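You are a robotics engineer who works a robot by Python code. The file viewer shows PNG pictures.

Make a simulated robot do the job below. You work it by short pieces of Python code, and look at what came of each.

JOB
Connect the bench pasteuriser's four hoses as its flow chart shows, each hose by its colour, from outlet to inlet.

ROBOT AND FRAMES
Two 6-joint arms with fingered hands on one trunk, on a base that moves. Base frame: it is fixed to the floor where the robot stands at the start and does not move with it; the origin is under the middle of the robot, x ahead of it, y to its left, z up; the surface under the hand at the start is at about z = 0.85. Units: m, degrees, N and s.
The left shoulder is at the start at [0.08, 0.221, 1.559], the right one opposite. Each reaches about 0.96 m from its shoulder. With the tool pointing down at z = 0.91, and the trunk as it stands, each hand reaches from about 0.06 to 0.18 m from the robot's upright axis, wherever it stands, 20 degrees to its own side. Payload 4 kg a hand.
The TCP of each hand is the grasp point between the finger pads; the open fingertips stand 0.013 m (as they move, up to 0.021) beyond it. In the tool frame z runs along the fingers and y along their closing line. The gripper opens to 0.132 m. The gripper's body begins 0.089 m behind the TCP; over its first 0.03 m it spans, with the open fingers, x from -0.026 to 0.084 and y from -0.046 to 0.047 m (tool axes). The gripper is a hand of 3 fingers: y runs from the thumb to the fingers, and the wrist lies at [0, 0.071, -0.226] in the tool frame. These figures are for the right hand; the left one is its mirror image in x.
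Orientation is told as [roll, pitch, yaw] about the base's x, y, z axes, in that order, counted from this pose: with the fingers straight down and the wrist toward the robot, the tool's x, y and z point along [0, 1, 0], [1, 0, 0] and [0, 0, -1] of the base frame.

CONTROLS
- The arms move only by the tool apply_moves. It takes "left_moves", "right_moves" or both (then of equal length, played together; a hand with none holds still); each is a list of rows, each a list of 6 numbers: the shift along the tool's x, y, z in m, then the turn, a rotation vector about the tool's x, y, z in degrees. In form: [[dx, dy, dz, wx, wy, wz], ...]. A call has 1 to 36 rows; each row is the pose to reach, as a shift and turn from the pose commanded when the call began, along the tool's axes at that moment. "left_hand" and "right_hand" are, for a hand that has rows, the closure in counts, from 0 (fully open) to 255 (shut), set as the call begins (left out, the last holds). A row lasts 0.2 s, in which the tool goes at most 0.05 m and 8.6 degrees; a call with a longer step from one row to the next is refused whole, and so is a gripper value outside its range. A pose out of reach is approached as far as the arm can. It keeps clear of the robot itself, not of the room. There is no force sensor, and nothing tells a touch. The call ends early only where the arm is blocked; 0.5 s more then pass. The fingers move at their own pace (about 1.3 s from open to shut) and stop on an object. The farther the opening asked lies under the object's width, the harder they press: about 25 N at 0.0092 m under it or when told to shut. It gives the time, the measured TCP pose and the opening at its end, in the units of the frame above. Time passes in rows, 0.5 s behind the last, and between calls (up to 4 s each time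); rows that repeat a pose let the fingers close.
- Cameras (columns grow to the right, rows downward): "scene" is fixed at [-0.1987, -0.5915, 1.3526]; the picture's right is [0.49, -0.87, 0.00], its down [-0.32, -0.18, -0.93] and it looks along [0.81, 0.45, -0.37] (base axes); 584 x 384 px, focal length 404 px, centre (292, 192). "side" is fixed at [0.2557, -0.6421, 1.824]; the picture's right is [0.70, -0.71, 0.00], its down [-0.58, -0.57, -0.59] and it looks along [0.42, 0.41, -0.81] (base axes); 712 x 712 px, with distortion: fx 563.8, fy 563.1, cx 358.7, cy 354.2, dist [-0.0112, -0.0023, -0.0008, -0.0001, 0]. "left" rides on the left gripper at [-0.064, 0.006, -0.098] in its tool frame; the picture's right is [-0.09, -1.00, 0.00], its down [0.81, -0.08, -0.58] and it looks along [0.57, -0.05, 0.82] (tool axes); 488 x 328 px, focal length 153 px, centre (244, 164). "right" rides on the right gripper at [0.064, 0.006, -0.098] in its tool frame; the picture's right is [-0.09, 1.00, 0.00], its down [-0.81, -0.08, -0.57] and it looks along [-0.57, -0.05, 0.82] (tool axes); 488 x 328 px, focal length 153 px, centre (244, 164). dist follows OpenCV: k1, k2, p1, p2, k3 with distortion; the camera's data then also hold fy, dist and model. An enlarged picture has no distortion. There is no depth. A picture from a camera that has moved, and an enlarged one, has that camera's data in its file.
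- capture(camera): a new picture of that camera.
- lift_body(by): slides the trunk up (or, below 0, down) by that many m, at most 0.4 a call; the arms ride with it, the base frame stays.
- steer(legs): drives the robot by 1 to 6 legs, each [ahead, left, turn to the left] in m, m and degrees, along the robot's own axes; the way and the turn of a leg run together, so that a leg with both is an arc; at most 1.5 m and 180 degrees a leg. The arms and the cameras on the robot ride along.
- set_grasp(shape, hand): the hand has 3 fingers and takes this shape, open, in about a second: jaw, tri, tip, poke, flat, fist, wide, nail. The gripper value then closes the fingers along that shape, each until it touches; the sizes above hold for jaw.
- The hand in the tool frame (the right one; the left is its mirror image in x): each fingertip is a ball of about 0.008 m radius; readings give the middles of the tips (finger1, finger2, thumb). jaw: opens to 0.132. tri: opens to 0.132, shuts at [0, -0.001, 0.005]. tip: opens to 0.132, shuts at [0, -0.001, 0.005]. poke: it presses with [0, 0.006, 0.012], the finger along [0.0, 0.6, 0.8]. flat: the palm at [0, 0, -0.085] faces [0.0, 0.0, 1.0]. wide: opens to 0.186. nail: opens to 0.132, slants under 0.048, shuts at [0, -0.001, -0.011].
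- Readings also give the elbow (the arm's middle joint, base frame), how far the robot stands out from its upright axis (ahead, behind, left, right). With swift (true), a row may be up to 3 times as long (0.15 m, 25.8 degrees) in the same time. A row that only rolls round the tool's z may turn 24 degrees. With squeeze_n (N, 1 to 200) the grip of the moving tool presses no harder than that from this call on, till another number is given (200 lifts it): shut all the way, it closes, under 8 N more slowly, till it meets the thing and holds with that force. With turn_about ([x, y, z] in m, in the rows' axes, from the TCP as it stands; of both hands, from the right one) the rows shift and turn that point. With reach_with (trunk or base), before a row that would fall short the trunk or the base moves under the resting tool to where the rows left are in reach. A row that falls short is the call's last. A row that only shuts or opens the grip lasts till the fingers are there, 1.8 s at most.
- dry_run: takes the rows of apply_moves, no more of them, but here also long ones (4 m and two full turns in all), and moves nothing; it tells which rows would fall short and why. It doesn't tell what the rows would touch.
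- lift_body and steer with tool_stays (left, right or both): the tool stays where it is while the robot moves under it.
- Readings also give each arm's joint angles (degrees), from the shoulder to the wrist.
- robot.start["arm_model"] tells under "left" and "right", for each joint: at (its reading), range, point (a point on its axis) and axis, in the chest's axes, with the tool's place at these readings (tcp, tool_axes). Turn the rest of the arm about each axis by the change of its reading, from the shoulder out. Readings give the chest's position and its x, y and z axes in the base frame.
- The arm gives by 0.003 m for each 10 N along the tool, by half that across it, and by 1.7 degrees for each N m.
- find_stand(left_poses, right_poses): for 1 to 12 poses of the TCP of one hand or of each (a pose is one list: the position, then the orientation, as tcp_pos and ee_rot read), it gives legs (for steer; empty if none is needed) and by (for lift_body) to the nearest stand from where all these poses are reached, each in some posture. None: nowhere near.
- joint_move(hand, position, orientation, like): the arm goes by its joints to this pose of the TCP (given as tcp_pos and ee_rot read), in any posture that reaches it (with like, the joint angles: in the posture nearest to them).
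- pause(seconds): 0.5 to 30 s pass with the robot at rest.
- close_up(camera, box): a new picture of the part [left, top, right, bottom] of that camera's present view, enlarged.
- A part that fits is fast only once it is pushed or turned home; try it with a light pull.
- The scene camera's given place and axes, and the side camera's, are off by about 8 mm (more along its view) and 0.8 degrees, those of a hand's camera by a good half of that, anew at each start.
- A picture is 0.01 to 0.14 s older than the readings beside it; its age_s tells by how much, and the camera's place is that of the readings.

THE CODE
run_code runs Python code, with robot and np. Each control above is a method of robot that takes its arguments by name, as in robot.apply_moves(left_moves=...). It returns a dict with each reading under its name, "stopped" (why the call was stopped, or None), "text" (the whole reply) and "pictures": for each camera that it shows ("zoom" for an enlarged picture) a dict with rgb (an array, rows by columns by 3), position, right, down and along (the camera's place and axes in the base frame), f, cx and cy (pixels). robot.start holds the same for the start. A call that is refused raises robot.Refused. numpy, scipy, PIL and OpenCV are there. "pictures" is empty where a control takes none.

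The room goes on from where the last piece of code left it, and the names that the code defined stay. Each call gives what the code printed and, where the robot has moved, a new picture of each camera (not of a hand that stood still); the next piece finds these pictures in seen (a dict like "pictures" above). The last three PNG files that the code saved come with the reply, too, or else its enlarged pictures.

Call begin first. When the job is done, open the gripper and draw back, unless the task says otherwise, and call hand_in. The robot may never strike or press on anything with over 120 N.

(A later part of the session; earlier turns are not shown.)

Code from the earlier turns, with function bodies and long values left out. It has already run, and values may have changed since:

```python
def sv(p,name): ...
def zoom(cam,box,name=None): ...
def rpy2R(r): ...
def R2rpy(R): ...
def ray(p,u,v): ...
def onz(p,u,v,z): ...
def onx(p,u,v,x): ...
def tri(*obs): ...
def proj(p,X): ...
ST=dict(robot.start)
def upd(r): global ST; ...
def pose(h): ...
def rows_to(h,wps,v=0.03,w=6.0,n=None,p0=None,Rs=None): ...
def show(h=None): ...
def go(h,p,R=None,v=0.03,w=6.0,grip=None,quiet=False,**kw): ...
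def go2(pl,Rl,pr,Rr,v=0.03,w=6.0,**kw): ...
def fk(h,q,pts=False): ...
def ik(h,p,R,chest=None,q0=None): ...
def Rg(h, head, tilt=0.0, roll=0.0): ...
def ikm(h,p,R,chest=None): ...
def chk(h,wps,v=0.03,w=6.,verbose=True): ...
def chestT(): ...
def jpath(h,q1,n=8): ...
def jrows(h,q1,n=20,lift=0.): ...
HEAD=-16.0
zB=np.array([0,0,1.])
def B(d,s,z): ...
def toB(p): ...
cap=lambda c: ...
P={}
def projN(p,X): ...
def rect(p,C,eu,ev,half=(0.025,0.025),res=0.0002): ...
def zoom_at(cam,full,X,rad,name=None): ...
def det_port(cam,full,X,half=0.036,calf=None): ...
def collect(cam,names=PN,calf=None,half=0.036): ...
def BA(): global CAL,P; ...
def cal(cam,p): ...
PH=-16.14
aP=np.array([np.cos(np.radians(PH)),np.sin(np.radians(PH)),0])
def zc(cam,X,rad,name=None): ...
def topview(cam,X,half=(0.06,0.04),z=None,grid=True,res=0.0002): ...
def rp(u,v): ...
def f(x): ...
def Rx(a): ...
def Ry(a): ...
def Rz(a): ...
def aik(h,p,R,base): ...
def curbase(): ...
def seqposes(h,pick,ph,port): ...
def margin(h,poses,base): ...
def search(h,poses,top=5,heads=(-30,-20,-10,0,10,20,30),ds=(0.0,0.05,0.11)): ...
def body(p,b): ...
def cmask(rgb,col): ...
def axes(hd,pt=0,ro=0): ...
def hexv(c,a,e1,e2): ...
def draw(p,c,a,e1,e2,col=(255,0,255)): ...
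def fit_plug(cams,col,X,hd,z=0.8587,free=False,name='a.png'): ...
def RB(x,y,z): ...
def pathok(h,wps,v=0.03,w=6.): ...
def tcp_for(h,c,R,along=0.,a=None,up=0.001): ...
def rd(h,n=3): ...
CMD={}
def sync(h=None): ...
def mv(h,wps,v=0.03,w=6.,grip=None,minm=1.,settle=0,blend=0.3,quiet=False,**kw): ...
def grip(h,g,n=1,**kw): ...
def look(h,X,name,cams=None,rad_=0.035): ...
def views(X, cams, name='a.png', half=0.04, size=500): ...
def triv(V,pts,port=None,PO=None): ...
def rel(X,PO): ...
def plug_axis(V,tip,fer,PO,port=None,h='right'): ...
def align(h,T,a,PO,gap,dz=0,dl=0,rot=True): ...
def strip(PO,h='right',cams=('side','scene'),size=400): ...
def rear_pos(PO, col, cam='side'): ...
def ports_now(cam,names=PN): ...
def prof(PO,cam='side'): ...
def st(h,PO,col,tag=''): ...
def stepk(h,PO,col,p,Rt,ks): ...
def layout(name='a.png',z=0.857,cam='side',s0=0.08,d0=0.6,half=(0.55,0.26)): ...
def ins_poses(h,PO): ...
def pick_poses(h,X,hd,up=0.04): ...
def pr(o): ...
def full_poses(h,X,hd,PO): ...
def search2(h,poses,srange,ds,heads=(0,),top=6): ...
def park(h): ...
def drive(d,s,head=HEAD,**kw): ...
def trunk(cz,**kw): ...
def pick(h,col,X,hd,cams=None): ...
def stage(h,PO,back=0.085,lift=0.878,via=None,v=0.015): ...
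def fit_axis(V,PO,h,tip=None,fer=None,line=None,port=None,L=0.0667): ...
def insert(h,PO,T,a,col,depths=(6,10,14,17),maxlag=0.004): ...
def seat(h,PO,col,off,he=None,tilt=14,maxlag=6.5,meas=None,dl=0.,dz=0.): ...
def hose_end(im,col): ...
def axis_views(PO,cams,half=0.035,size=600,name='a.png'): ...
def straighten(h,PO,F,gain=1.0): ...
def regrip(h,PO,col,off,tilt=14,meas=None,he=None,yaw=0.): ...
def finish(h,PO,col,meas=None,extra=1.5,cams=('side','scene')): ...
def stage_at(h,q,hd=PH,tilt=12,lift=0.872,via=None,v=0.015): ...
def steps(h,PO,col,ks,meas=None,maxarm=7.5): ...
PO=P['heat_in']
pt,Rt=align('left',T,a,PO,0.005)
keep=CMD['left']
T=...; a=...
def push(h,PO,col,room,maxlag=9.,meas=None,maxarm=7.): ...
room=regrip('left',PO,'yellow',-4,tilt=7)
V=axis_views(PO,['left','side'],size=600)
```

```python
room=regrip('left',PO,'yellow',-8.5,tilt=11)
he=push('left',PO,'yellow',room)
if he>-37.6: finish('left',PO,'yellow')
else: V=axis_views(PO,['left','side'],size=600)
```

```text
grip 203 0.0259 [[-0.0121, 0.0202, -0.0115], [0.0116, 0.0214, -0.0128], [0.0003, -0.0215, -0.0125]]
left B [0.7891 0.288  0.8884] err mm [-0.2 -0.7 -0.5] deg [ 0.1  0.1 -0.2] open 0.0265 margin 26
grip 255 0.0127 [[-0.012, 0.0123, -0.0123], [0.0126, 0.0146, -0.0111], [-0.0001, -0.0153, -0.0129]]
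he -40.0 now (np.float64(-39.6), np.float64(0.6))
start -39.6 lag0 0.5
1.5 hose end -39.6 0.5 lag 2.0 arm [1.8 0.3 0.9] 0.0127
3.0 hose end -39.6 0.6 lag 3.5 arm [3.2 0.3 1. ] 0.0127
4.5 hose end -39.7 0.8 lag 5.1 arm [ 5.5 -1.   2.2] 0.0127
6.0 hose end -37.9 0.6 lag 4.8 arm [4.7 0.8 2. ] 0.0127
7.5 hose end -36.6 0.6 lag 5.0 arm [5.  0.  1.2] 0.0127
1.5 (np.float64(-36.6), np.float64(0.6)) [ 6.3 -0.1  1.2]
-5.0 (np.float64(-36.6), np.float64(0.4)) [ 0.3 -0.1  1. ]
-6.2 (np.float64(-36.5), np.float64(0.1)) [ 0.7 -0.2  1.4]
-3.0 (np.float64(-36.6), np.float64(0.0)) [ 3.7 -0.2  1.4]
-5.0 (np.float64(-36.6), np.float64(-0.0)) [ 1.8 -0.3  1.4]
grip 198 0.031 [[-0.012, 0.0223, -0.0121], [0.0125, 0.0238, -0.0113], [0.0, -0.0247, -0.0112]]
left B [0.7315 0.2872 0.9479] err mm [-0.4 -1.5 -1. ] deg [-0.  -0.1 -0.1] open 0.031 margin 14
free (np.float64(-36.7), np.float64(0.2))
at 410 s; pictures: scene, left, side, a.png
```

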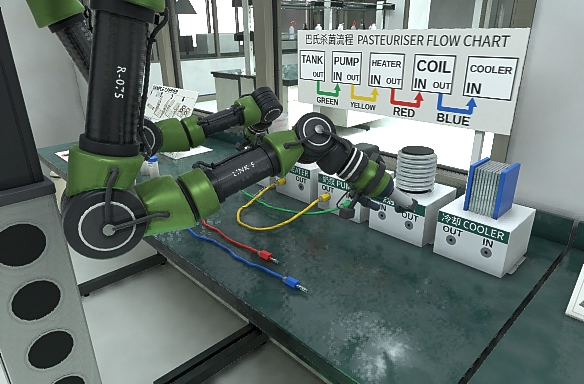

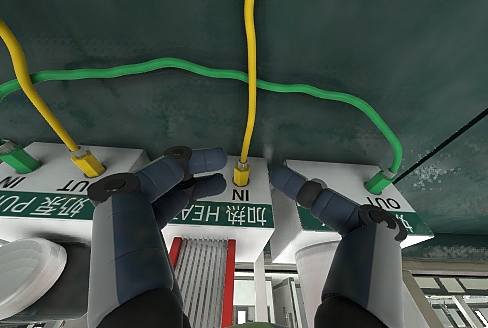

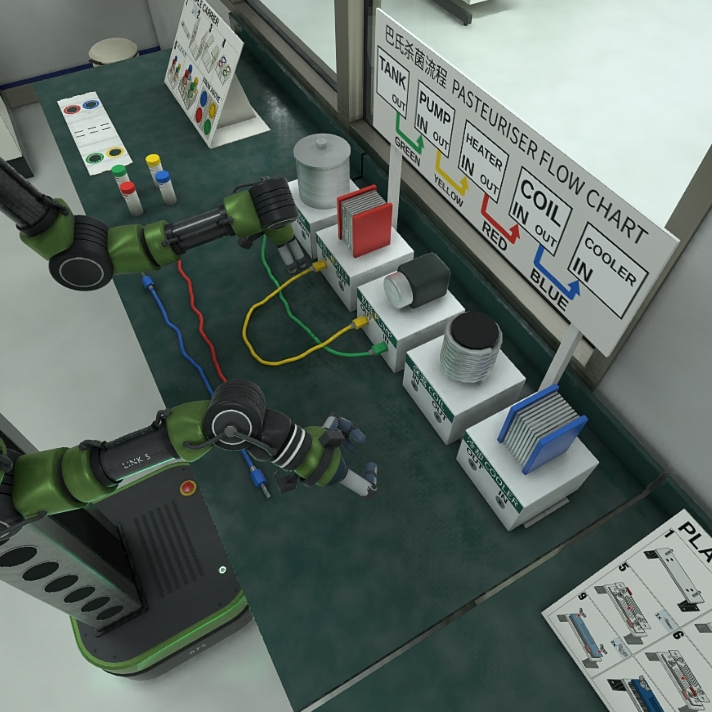

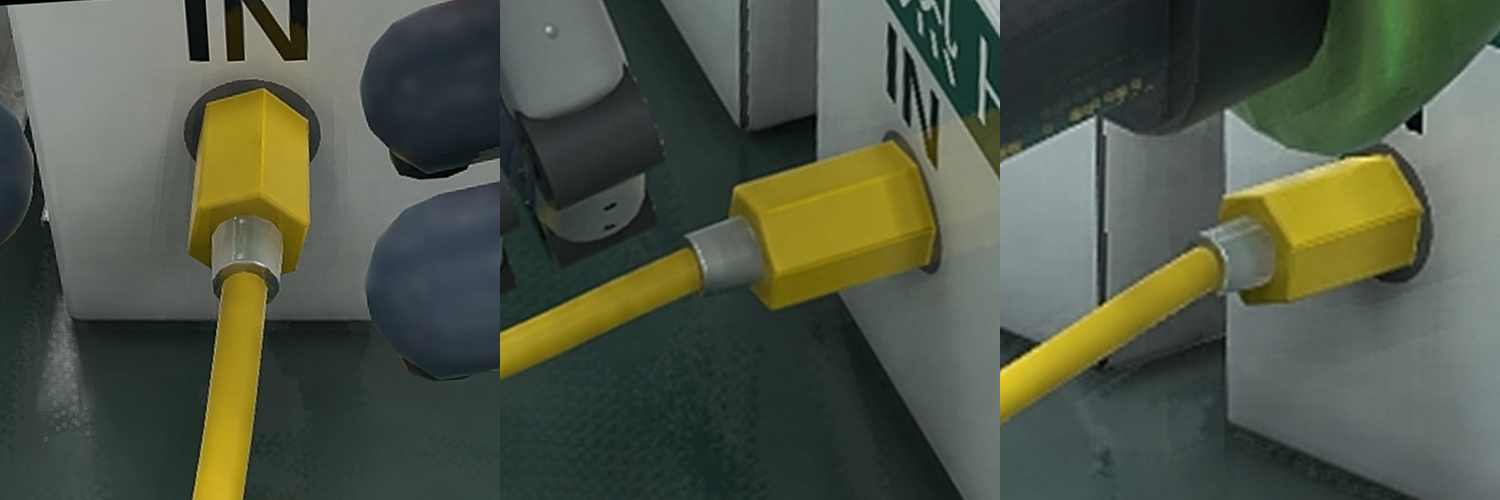

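```python
trunk(1.55)
mv('left',[(RB(0.45,0.2,1.0),Rg('left',HEAD-20,10))],grip=170)
drive(0.11,-0.02)
Xr=B(0.504,0.025,0.859)
mv('left',[(Xr+zB*0.06,Rg('left',HEAD-88,0))],settle=1)
Xr,hr=fit_plug(['left'],'red',Xr,HEAD-88,name='c.png')
t,R,hd=pick('left','red',Xr,hr)
```

```text
chest z 1.5488
left B [0.6117 0.3218 1.0004] err mm [ 1.  -1.5  0.4] deg [ 0.  -0.2 -0. ] open 0.0447 margin 16
base [ 0.111  -0.0178  0.    ] -15.5
left B [0.5044 0.0245 0.9203] err mm [ 0.4 -0.5  1.3] deg [ 0.1  0.  -0.2] open 0.0447 margin 28
red B [0.5053 0.0211 0.8587] head,pitch,roll [-101.9519   -0.0058   -0.0397] rms mm 0.38
left B [0.5045 0.0222 0.8859] err mm [-0.8  1.1  0.9] deg [0.  0.  0.4] open 0.037 margin 39
red B [0.5052 0.0212 0.8587] head,pitch,roll [-102.0202   -0.0092    0.117 ] rms mm 0.42
left B [0.5041 0.0195 0.8573] err mm [-1.1 -1.7 -0.7] deg [-0.   0.1  0.4] open 0.0367 margin 44
left B [0.5052 0.0206 0.8492] err mm [ 0.  -0.6  2. ] deg [-0.   0.1 -0.3] open 0.037 margin 46
grip 255 0.0205 [[-0.012, 0.0168, -0.0111], [0.0124, 0.0215, -0.0111], [-0.0006, -0.0174, -0.0118]]
left B [0.5052 0.0205 0.8597] err mm [ 0.1 -0.8  0.5] deg [ 0.1  0.2 -0.2] open 0.0193 margin 45
grip 255 0.018 [[-0.012, 0.0168, -0.0111], [0.0118, 0.0191, -0.0124], [-0.0001, -0.0148, -0.0125]]
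at 425 s; pictures: scene, right, left, side, c.png, b.png, a.png
```

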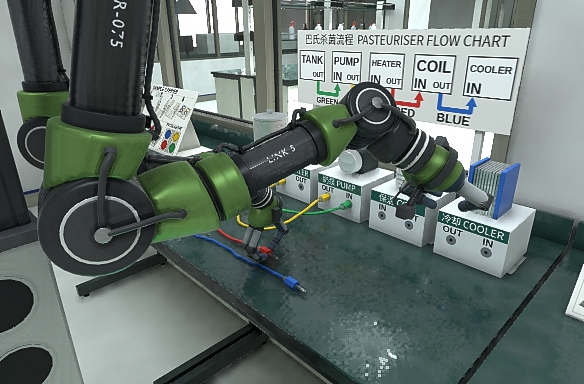

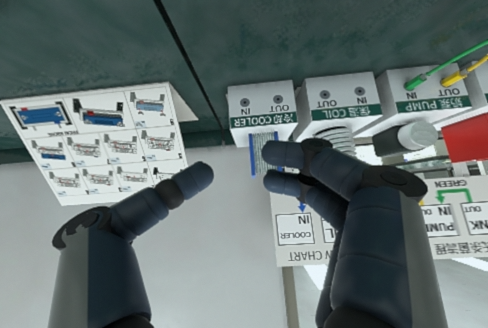

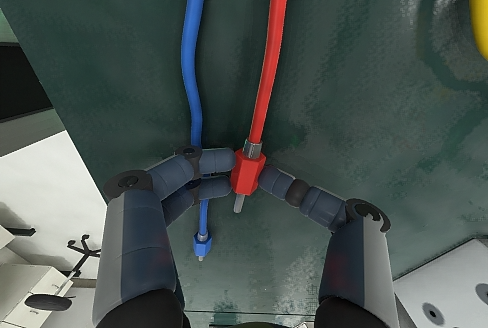

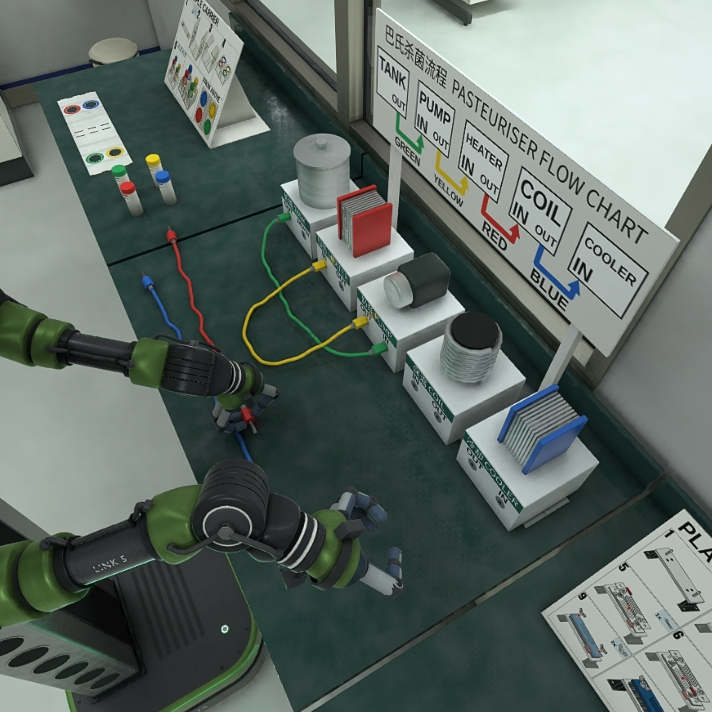

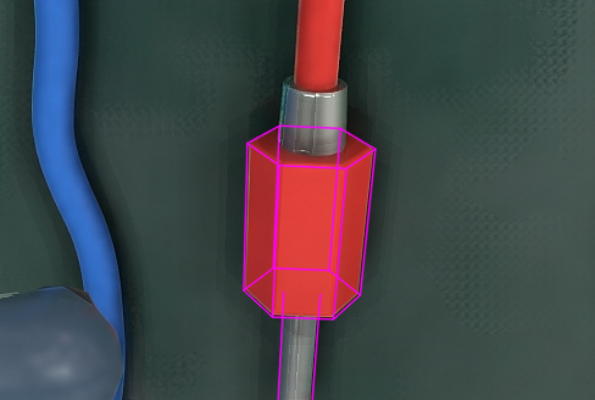

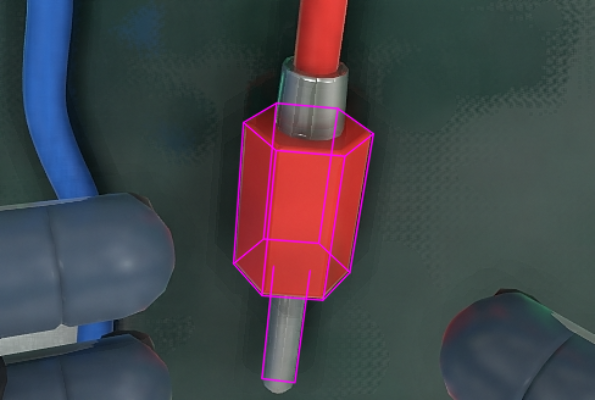

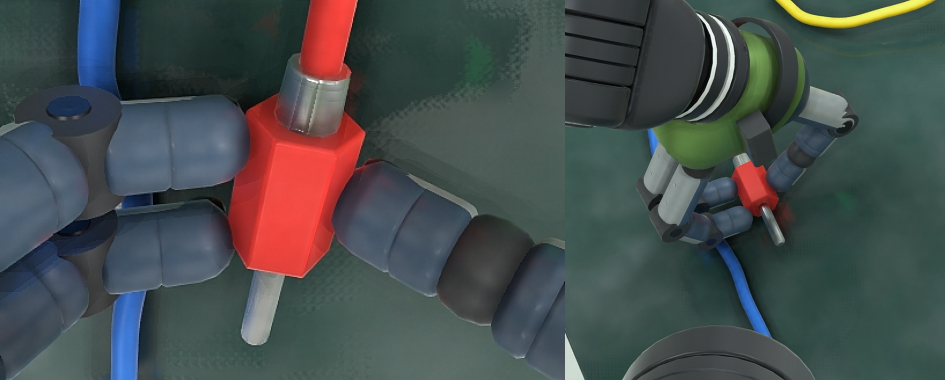

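```python
def place(h,q=None):
    p,R=CMD[h];q=np.array([p[0],p[1],0.8485]) 
    mv(h,[(q,R)],v=0.008,settle=1,blend=0,squeeze_n=5)
    grip(h,180,1)
    mv(h,[(q+zB*0.06,R)],v=0.015)
Rq=Rg('left',HEAD-80,0)
mv('left',[(t+zB*0.02,R),(B(0.555,-0.10,0.868),Rq)],v=0.015)
drive(0.11,-0.10)
p=CMD['left'][0];mv('left',[(B(0.59,-0.19,0.866),Rg('left',HEAD-70,0))],v=0.015)
place('left')
mv('left',[(RB(0.46,0.1,1.0),Rg('left',HEAD-40,15))]);park('left')
layout()
```

```text
left B [ 0.5549 -0.1006  0.8701] err mm [-0.1 -0.6  2.1] deg [ 0.  -0.1 -0.1] open 0.0 margin 44
base [ 0.111  -0.1058  0.    ] -15.5
left B [ 0.5904 -0.1897  0.865 ] err mm [ 0.4  0.3 -1. ] deg [-0.1  0.2  0. ] open 0.0 margin 40
left B [ 0.5922 -0.1906  0.8477] err mm [ 2.1 -0.6 -0.8] deg [-0.  0.  0.] open 0.0 margin 36
grip 180 0.0428 [[-0.0114, 0.0267, -0.0101], [0.0117, 0.0275, -0.011], [-0.0002, -0.034, -0.0131]]
left B [ 0.5909 -0.192   0.9101] err mm [ 0.8 -2.   1.6] deg [-0.1  0.   0. ] open 0.0383 margin 39
left B [ 0.5719 -0.0011  1.0005] err mm [-0.5  2.2  0.5] deg [-0.1 -0.   0. ] open 0.0383 margin 35
left B [0.568  0.2483 1.0882] err mm [-2.  -0.6 -0.8] deg [0.1 0.  0.3] open 0.0383 margin 18
at 441 s; pictures: scene, right, left, side, a.png
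```

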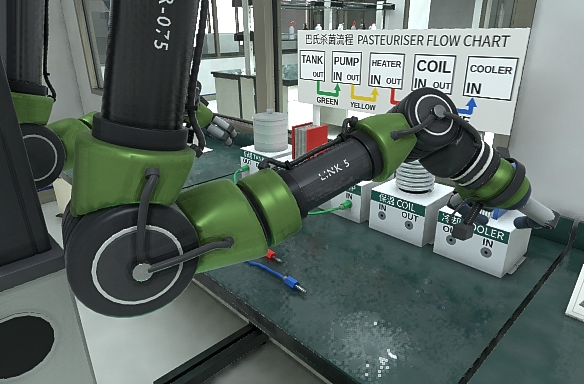

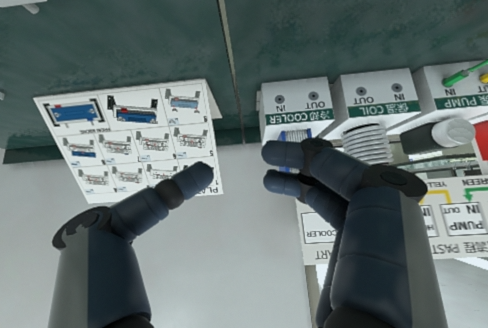

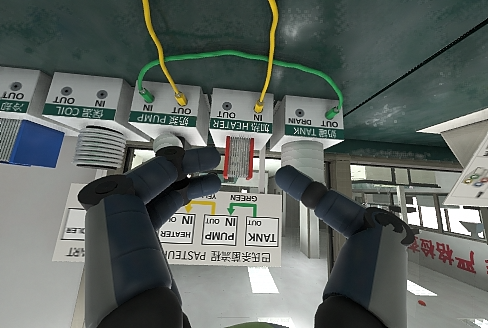

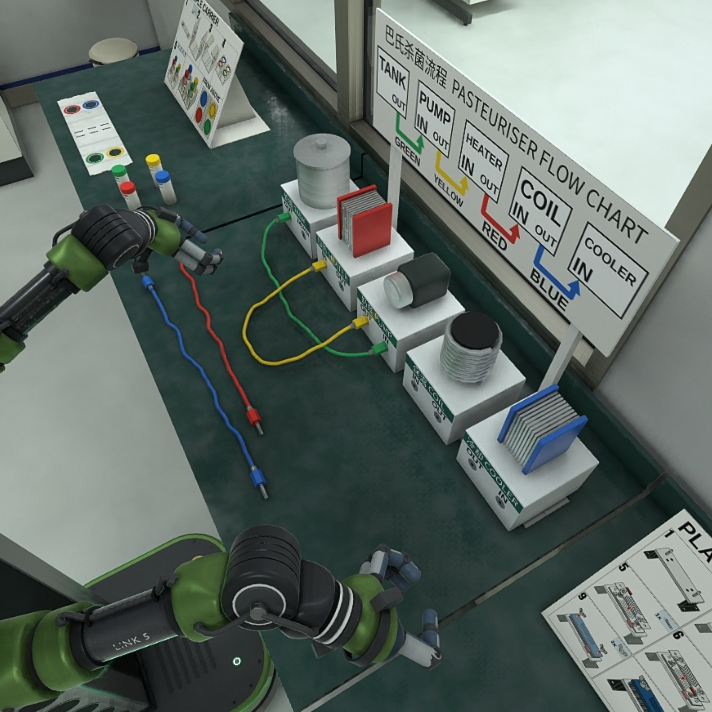

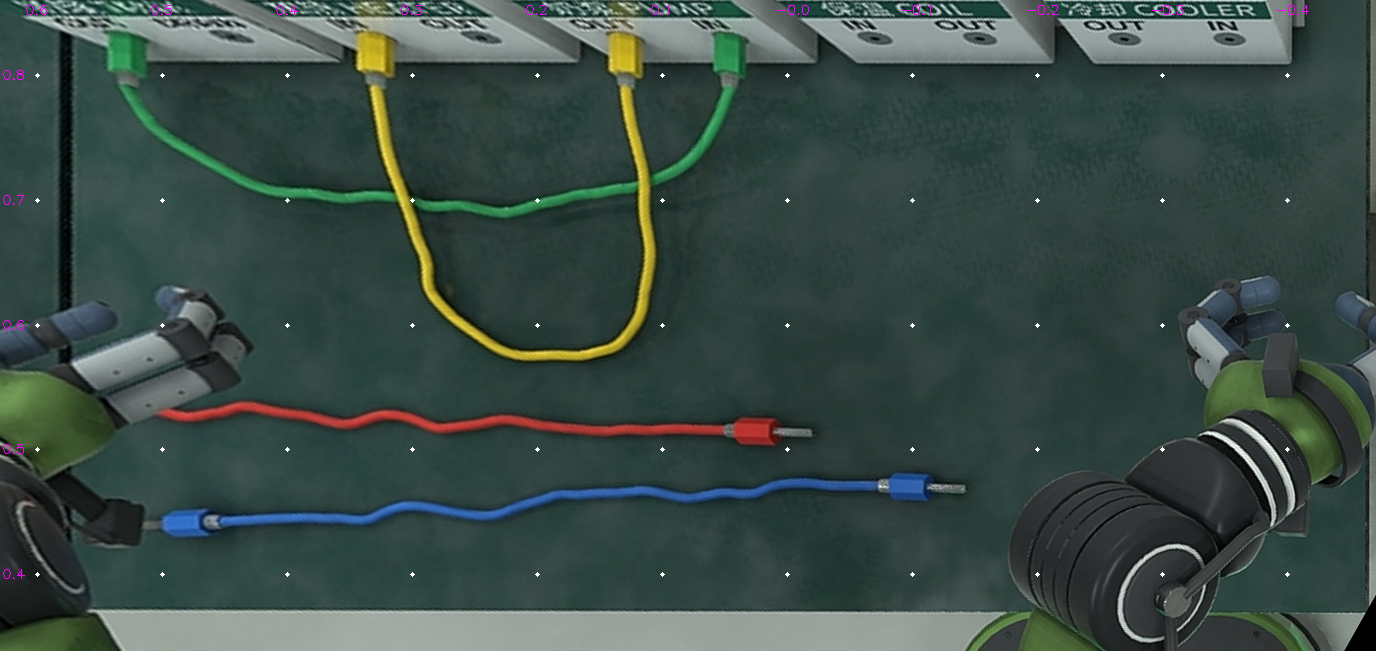

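```python
mv('left',[(B(0.55,0.40,0.99),Rg('left',HEAD+35,20))],settle=1)
V=views(B(0.54,0.595,0.859),['left','side','scene'],half=0.05,size=500)
```

```text
left B [0.5513 0.3989 0.991 ] err mm [ 1.3 -1.1  1. ] deg [ 0.1 -0.3  0. ] open 0.0383 margin 21
at 443 s; pictures: scene, left, side, a.png
```

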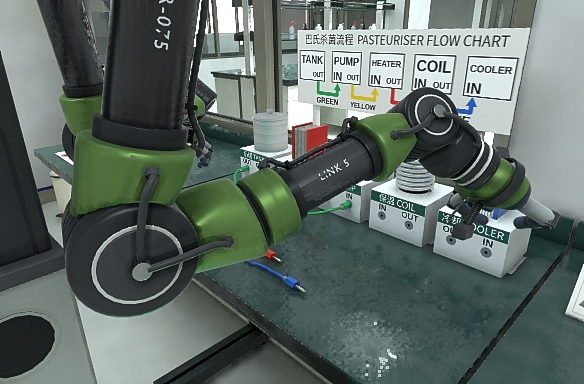

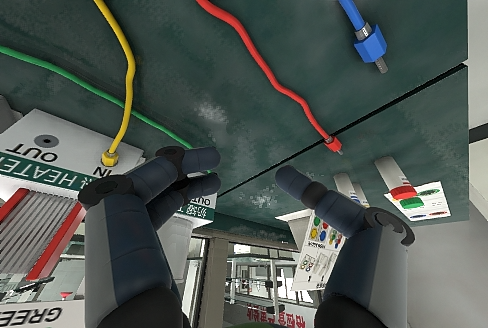

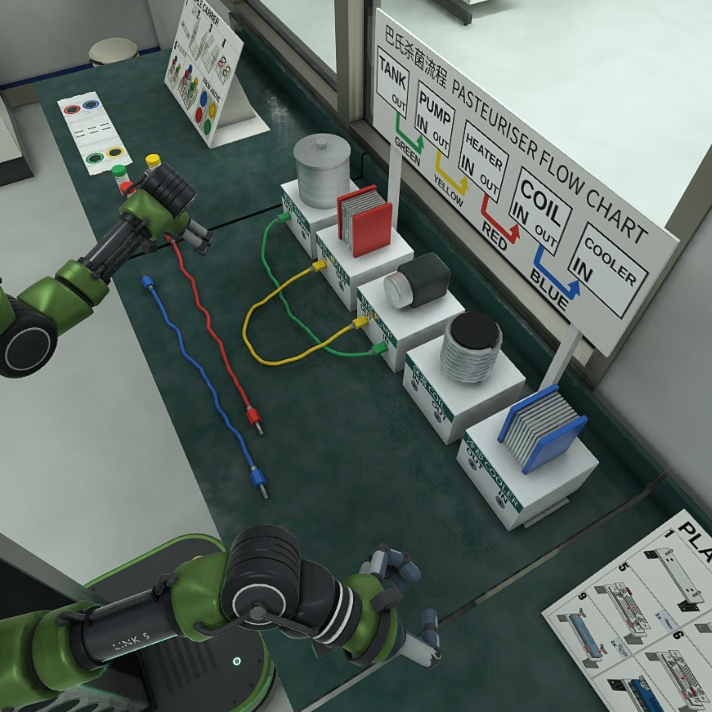

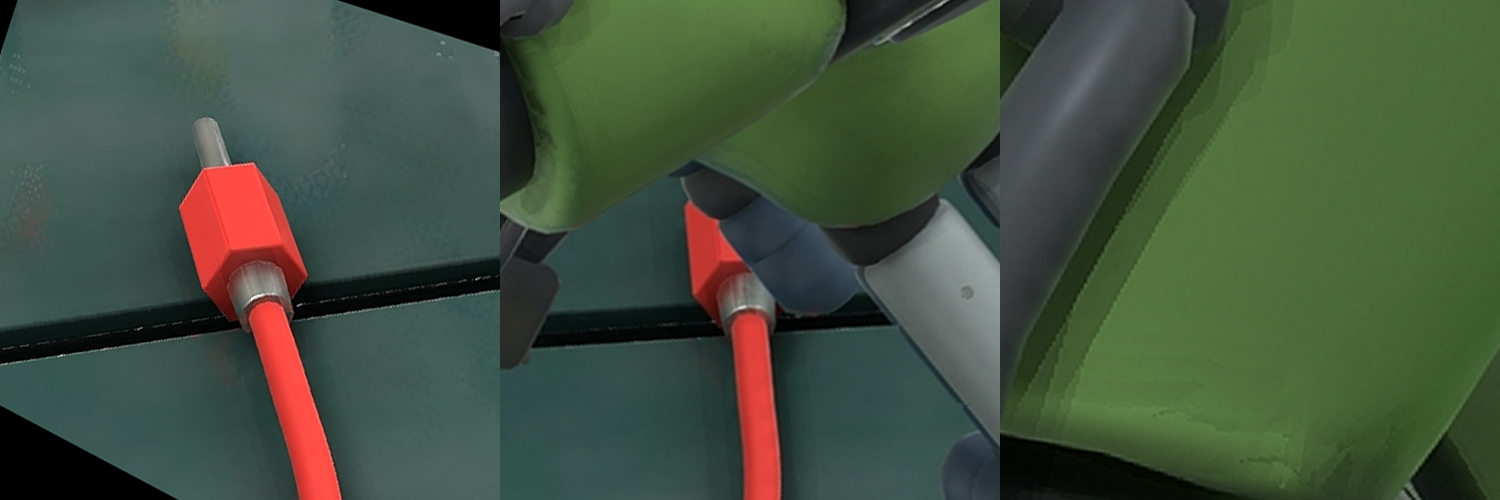

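```python
mv('left',[(RB(0.45,0.2,1.0),Rg('left',HEAD-20,10))],grip=170)
drive(0.11,-0.03)
Xr=B(0.514,0.022,0.859)
mv('left',[(Xr+zB*0.06,Rg('left',HEAD-91,0))],settle=1)
Xr,hr=fit_plug(['left'],'red',Xr,HEAD-91,name=None)
def pick(h,col,X,hd,cams=None,sq=10):
    R=Rg(h,hd,0);mv(h,[(np.array([X[0],X[1],0.885]),R)],v=0.03,grip=188,settle=2)
    X,hd=fit_plug(cams or [h],col,X,hd,name='b.png')
    R=Rg(h,hd,0);t=np.array([X[0],X[1],0.858])
    mv(h,[(t,R)],v=0.01,settle=1,blend=0.3)
    t[2]=0.8465;mv(h,[(t,R)],v=0.005,settle=1,blend=0)
    grip(h,255,1,squeeze_n=5);upd(robot.pause(seconds=0.5))
    mv(h,[(t+zB*0.012,R)],v=0.006,settle=0)
    grip(h,255,1,squeeze_n=sq);upd(robot.pause(seconds=1.5));print(ST[h+'_opening'],ST[h+'_fingertips'])
    _=look(h,X+zB*0.012,'a.png',[h,'side'])
    return t,R,hd
t,R,hd=pick('left','red',Xr,hr)
```

```text
left B [0.5598 0.0988 1.    ] err mm [-0.8 -0.4  0. ] deg [-0.1 -0.2  0. ] open 0.0435 margin 26
base [ 0.1104 -0.0252  0.    ] -15.9
left B [0.515  0.0244 0.9179] err mm [ 1.   2.4 -1.1] deg [0.  0.  0.1] open 0.0435 margin 29
red B [0.5151 0.0228 0.8587] head,pitch,roll [-107.9046   -0.007    -0.0785] rms mm 0.43
left B [0.5143 0.0246 0.8849] err mm [-0.8  1.8 -0.1] deg [0.  0.  0.4] open 0.0351 margin 32
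red B [0.516  0.0214 0.8587] head,pitch,roll [-107.9909   -0.0128    0.0387] rms mm 0.49
left B [0.5155 0.0239 0.8587] err mm [-0.5  2.5  0.7] deg [ 0.   0.1 -0. ] open 0.0349 margin 33
left B [0.5181 0.0213 0.8481] err mm [ 2.1 -0.1  1.6] deg [-0.  -0.1 -0. ] open 0.0352 margin 35
grip 255 0.0196 [[-0.0114, 0.0157, -0.0108], [0.0122, 0.0164, -0.0116], [-0.0001, -0.0182, -0.0138]]
left B [0.5159 0.0223 0.8584] err mm [-0.   0.9 -0.1] deg [0.1 0.1 0.1] open 0.019 margin 35
grip 255 0.0188 [[-0.0114, 0.0157, -0.0108], [0.0135, 0.0163, -0.0117], [-0.0001, -0.0182, -0.0138]]
0.0184 [[-0.0114, 0.0157, -0.0108], [0.0117, 0.0164, -0.0117], [-0.0001, -0.0182, -0.0138]]
at 459 s; pictures: scene, right, left, side, b.png, a.png
```

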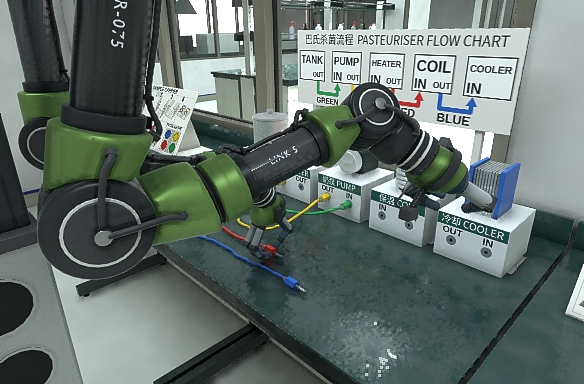

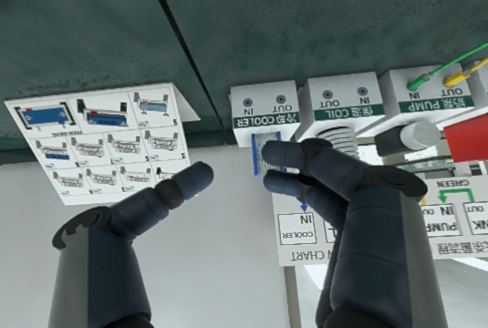

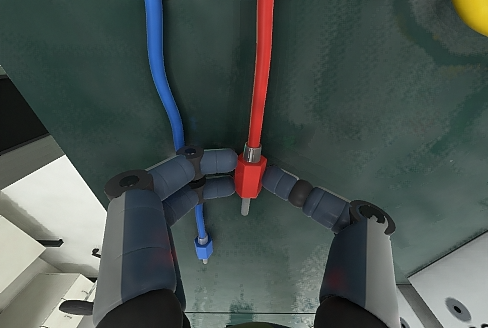

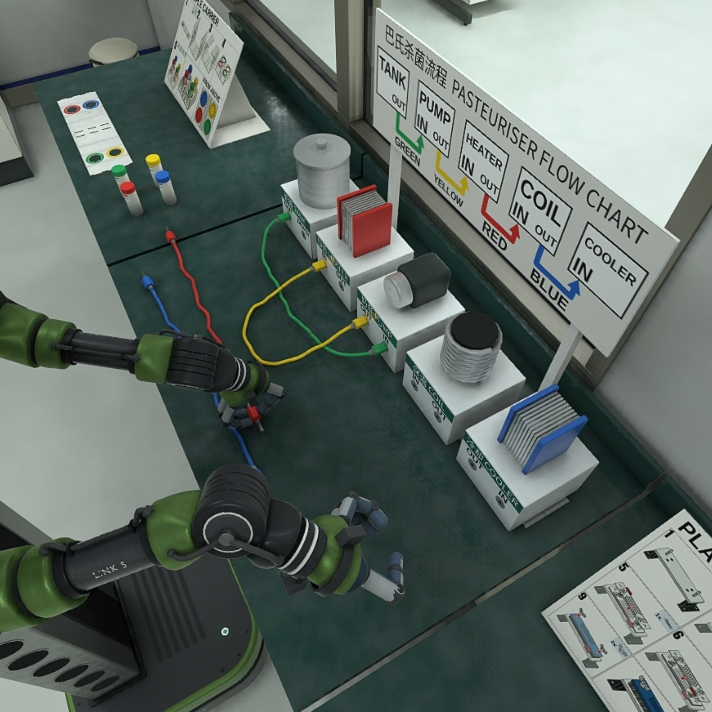

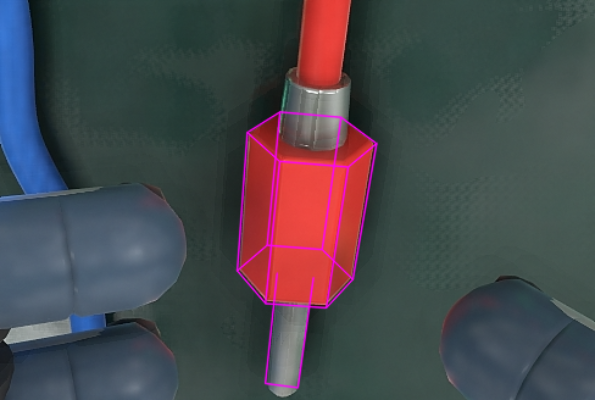

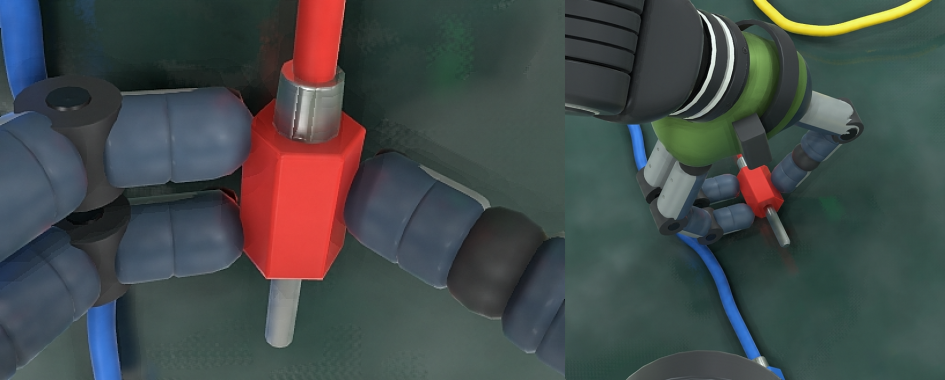

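```python
held=lambda h: ST[h+'_opening']>0.011
mv('left',[(B(0.53,-0.03,0.864),R)],v=0.01)
if held('left'): mv('left',[(B(0.555,-0.11,0.864),Rg('left',HEAD-82,0))],v=0.012)
if held('left'): drive(0.11,-0.10)
if held('left'):
    mv('left',[(B(0.59,-0.19,0.864),Rg('left',HEAD-72,0))],v=0.015)
    place('left')
    mv('left',[(RB(0.46,0.1,1.0),Rg('left',HEAD-40,15))]);park('left')
    drive(0.11,0.25)
layout()
```

```text
left B [ 0.5302 -0.0291  0.8629] err mm [ 0.2  0.9 -1.1] deg [0.1 0.1 0.1] open 0.0184 margin 36
left B [ 0.5548 -0.1103  0.8648] err mm [-0.2 -0.3  0.8] deg [-0.2 -0.1 -0.1] open 0.0183 margin 43
base [ 0.108 -0.1    0.   ] -15.7
left B [ 0.5901 -0.1905  0.8649] err mm [ 0.1 -0.5  0.9] deg [ 0.1 -0.2  0. ] open 0.0182 margin 39
left B [ 0.5909 -0.1908  0.8487] err mm [ 0.9 -0.7  0.2] deg [ 0.1 -0.1  0. ] open 0.0182 margin 36
grip 180 0.0383 [[-0.0122, 0.0264, -0.0109], [0.0119, 0.0265, -0.0113], [0.0001, -0.0276, -0.0119]]
left B [ 0.5903 -0.1906  0.9077] err mm [ 0.3 -0.4 -0.8] deg [ 0.1 -0.2  0. ] open 0.0387 margin 40
left B [ 0.5725 -0.0023  0.999 ] err mm [ 0.9 -1.7 -1. ] deg [-0.3  0.1  0.1] open 0.0387 margin 35
left B [0.5712 0.2493 1.0884] err mm [ 1.1 -1.6 -0.5] deg [ 0.2  0.3 -0. ] open 0.0387 margin 18
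base [0.1135 0.2547 0.    ] -15.9
at 478 s; pictures: scene, right, left, side, a.png
```

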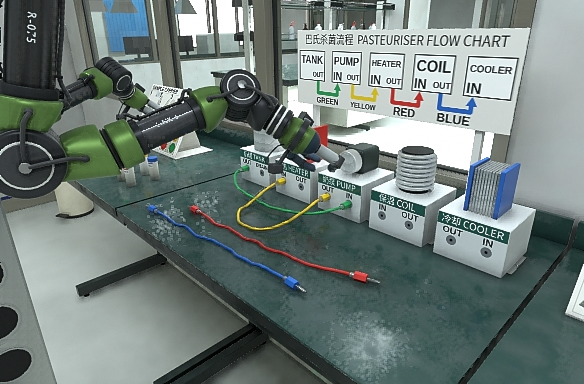

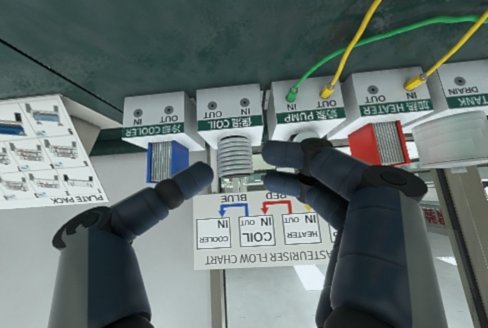

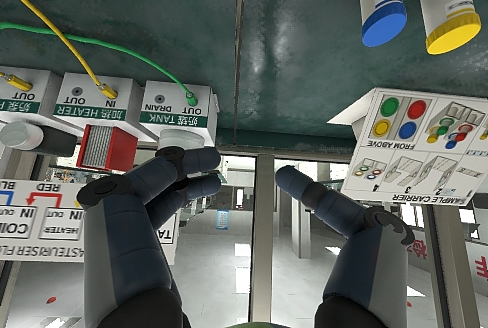

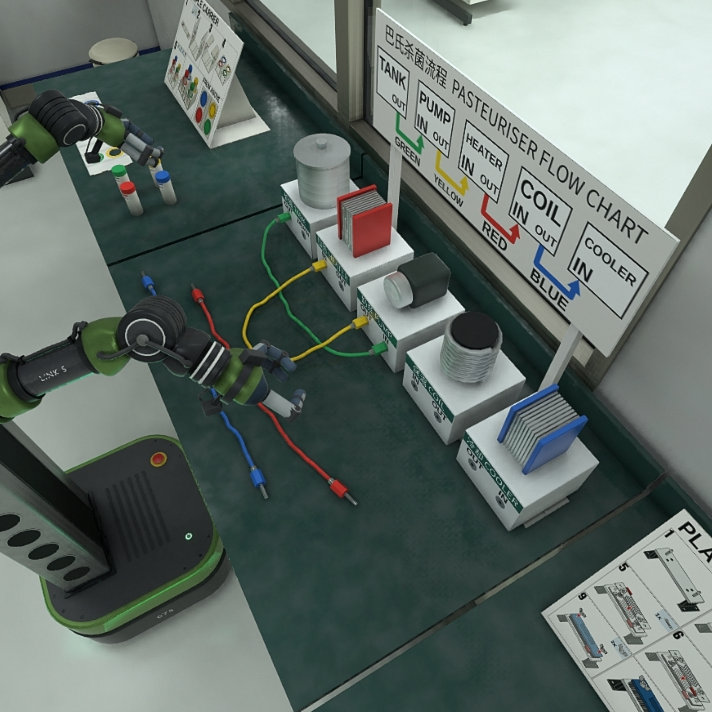

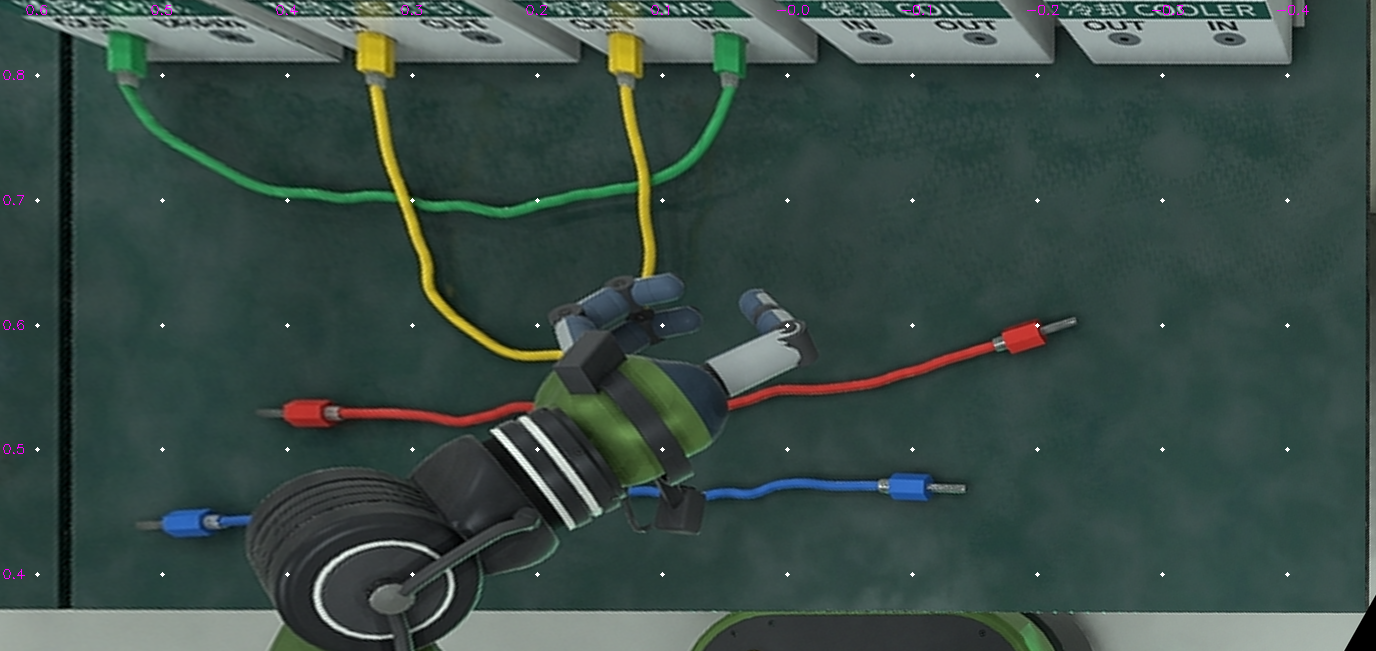

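```python
Xr=B(0.529,0.381,0.859);PO=P['heat_out']
search2('right',full_poses('right',Xr,HEAD+90,PO),np.arange(0.2,0.6,0.03),(0.1,))
search2('right',pick_poses('right',Xr,HEAD+90,0.06),np.arange(0.2,0.6,0.03),(0.1,))
search2('right',ins_poses('right',PO),np.arange(0.2,0.6,0.03),(0.1,))
```

```text
[(18.0, 0.1, 0.47, 0.0, 1.46), (18.0, 0.1, 0.44, 0.0, 1.46), (16.9, 0.1, 0.47, 0.0, 1.5), (16.4, 0.1, 0.41, 0.0, 1.46), (15.4, 0.1, 0.44, 0.0, 1.5), (15.0, 0.1, 0.38, 0.0, 1.46)]
[(47.0, 0.1, 0.29, 0.0, 1.54), (45.6, 0.1, 0.26, 0.0, 1.54), (44.3, 0.1, 0.26, 0.0, 1.5), (44.1, 0.1, 0.23, 0.0, 1.5), (43.9, 0.1, 0.32, 0.0, 1.54), (43.3, 0.1, 0.29, 0.0, 1.5)]
[(28.4, 0.1, 0.56, 0.0, 1.46), (27.2, 0.1, 0.53, 0.0, 1.46), (26.7, 0.1, 0.59, 0.0, 1.46), (26.7, 0.1, 0.59, 0.0, 1.42), (25.1, 0.1, 0.5, 0.0, 1.46), (24.5, 0.1, 0.56, 0.0, 1.42)]
at 478 s; pictures: none, as the robot has not moved
```

```python
b=curbase();mv('left',[(RB(0.53,0.35,b[3]-0.385),Rg('left',b[2],50))])
drive(0.095,0.45);trunk(1.47);print(toB(pose('left')[0]),toB(pose('right')[0]))
mv('right',[(B(0.55,0.25,0.98),Rg('right',HEAD+45,15)),(Xr+zB*0.06,Rg('right',HEAD+90,0))],settle=1,grip=170)
Xr,hr=fit_plug(['right'],'red',Xr,HEAD+90,name=None)
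t,R,hd=pick('right','red',Xr,hr)
```

```text
left B [0.6428 0.6041 1.1633] err mm [-0.3 -0.5 -0.7] deg [ 0.  -0.1  0.1] open 0.0387 margin 17
base [0.0939 0.4454 0.    ] -16.0
chest z 1.4704
[0.6258 0.8013 1.0841] [0.5583 0.1004 1.0102]
right B [0.5287 0.3801 0.9173] err mm [-0.3 -0.9 -1.7] deg [-0.2 -0.   0.1] open 0.0439 margin 18
red B [0.5285 0.378  0.8587] head,pitch,roll [73.8657 -0.0039  0.3133] rms mm 0.41
right B [0.5265 0.3782 0.8847] err mm [-2.1  0.2 -0.3] deg [-0.2  0.   0.2] open 0.035 margin 22
red B [0.5287 0.3766 0.8587] head,pitch,roll [73.3919 -0.0076  0.0573] rms mm 0.37
right B [0.528  0.3778 0.859 ] err mm [-0.7  1.2  1. ] deg [0.  0.  0.1] open 0.0351 margin 23
right B [0.5284 0.3765 0.8491] err mm [-0.4 -0.   2.6] deg [-0.1 -0.1  0.1] open 0.0352 margin 25
grip 255 0.0185 [[0.0121, 0.0158, -0.0103], [-0.0124, 0.0162, -0.011], [0.0006, -0.0187, -0.0133]]
right B [0.53   0.3773 0.8578] err mm [ 1.3  0.7 -0.7] deg [-0.2  0.1  0.1] open 0.0182 margin 25
grip 255 0.0175 [[0.0122, 0.0153, -0.0121], [-0.0124, 0.0153, -0.0117], [0.0006, -0.0187, -0.0133]]
0.0177 [[0.0113, 0.0147, -0.011], [-0.0124, 0.0153, -0.0117], [0.0006, -0.0187, -0.0133]]
at 497 s; pictures: scene, right, left, side, b.png, a.png
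```

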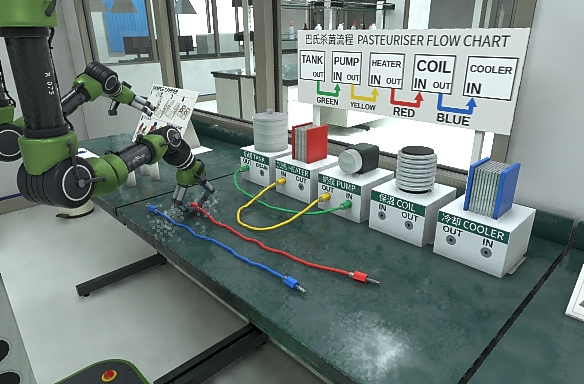

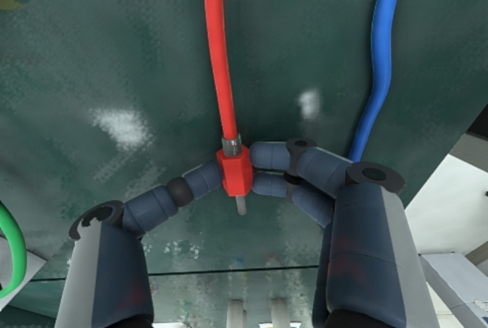

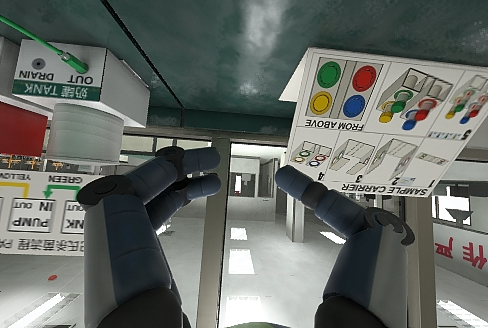

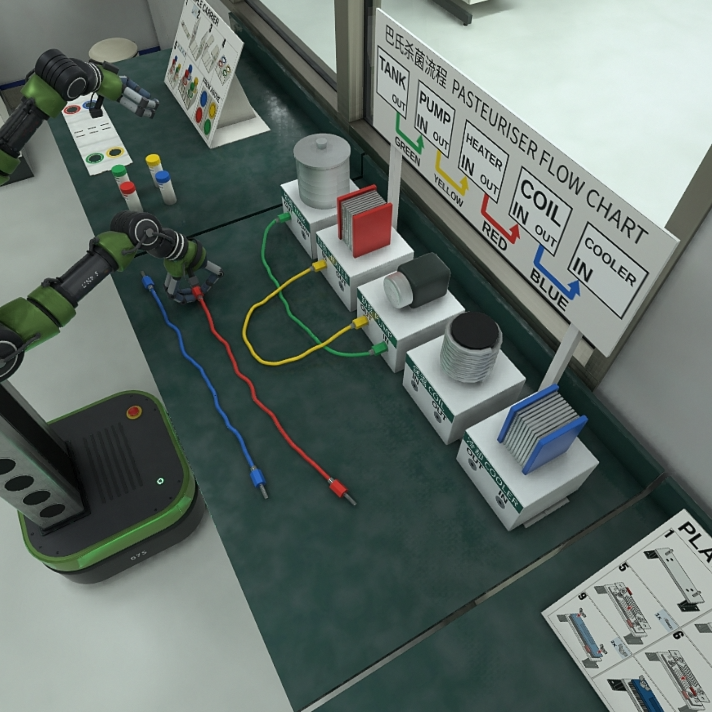

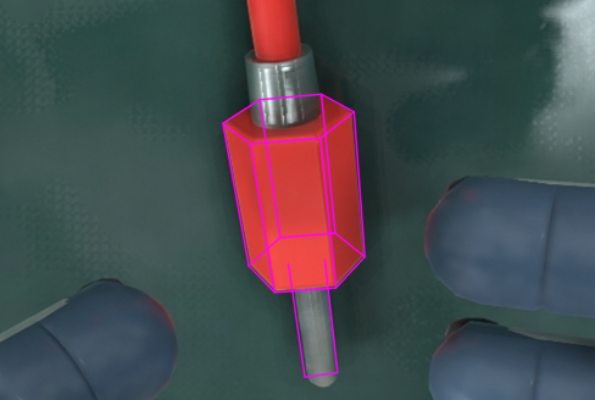

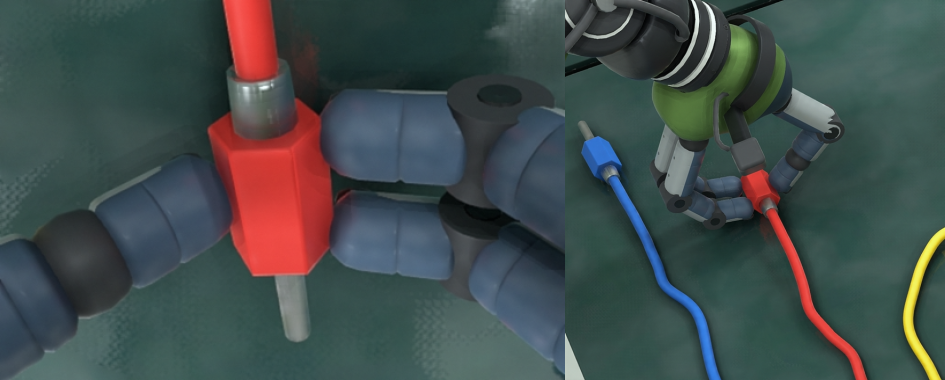

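```python
R0_=Rg('right',PH,0)
mv('right',[(t+zB*0.025,R),(B(0.57,0.30,0.895),Rg('right',HEAD+35,0)),(B(0.65,0.225,0.895),Rg('right',HEAD+8,0))],v=0.015,w=5)
if held('right'):
    mv('right',[(B(0.71,0.2085,0.895),R0_),(PO-aP*0.064-zB*0.012,R0_)],v=0.015,settle=1)
print(ST['right_fingertips'])
V=views(PO-aP*0.045,['right','side','scene'],half=0.055,size=600)
```

```text
right B [0.6506 0.2261 0.8933] err mm [ 0.6  1.1 -1.7] deg [ 0.4  0.1 -0.1] open 0.0174 margin 20
right B [0.7487 0.2068 0.8884] err mm [ 0.4 -1.8 -0.2] deg [ 0.   0.2 -0.1] open 0.0174 margin 20
[[0.0113, 0.0147, -0.011], [-0.0124, 0.0153, -0.0117], [0.0006, -0.0187, -0.0133]]
at 504 s; pictures: scene, right, side, a.png
```

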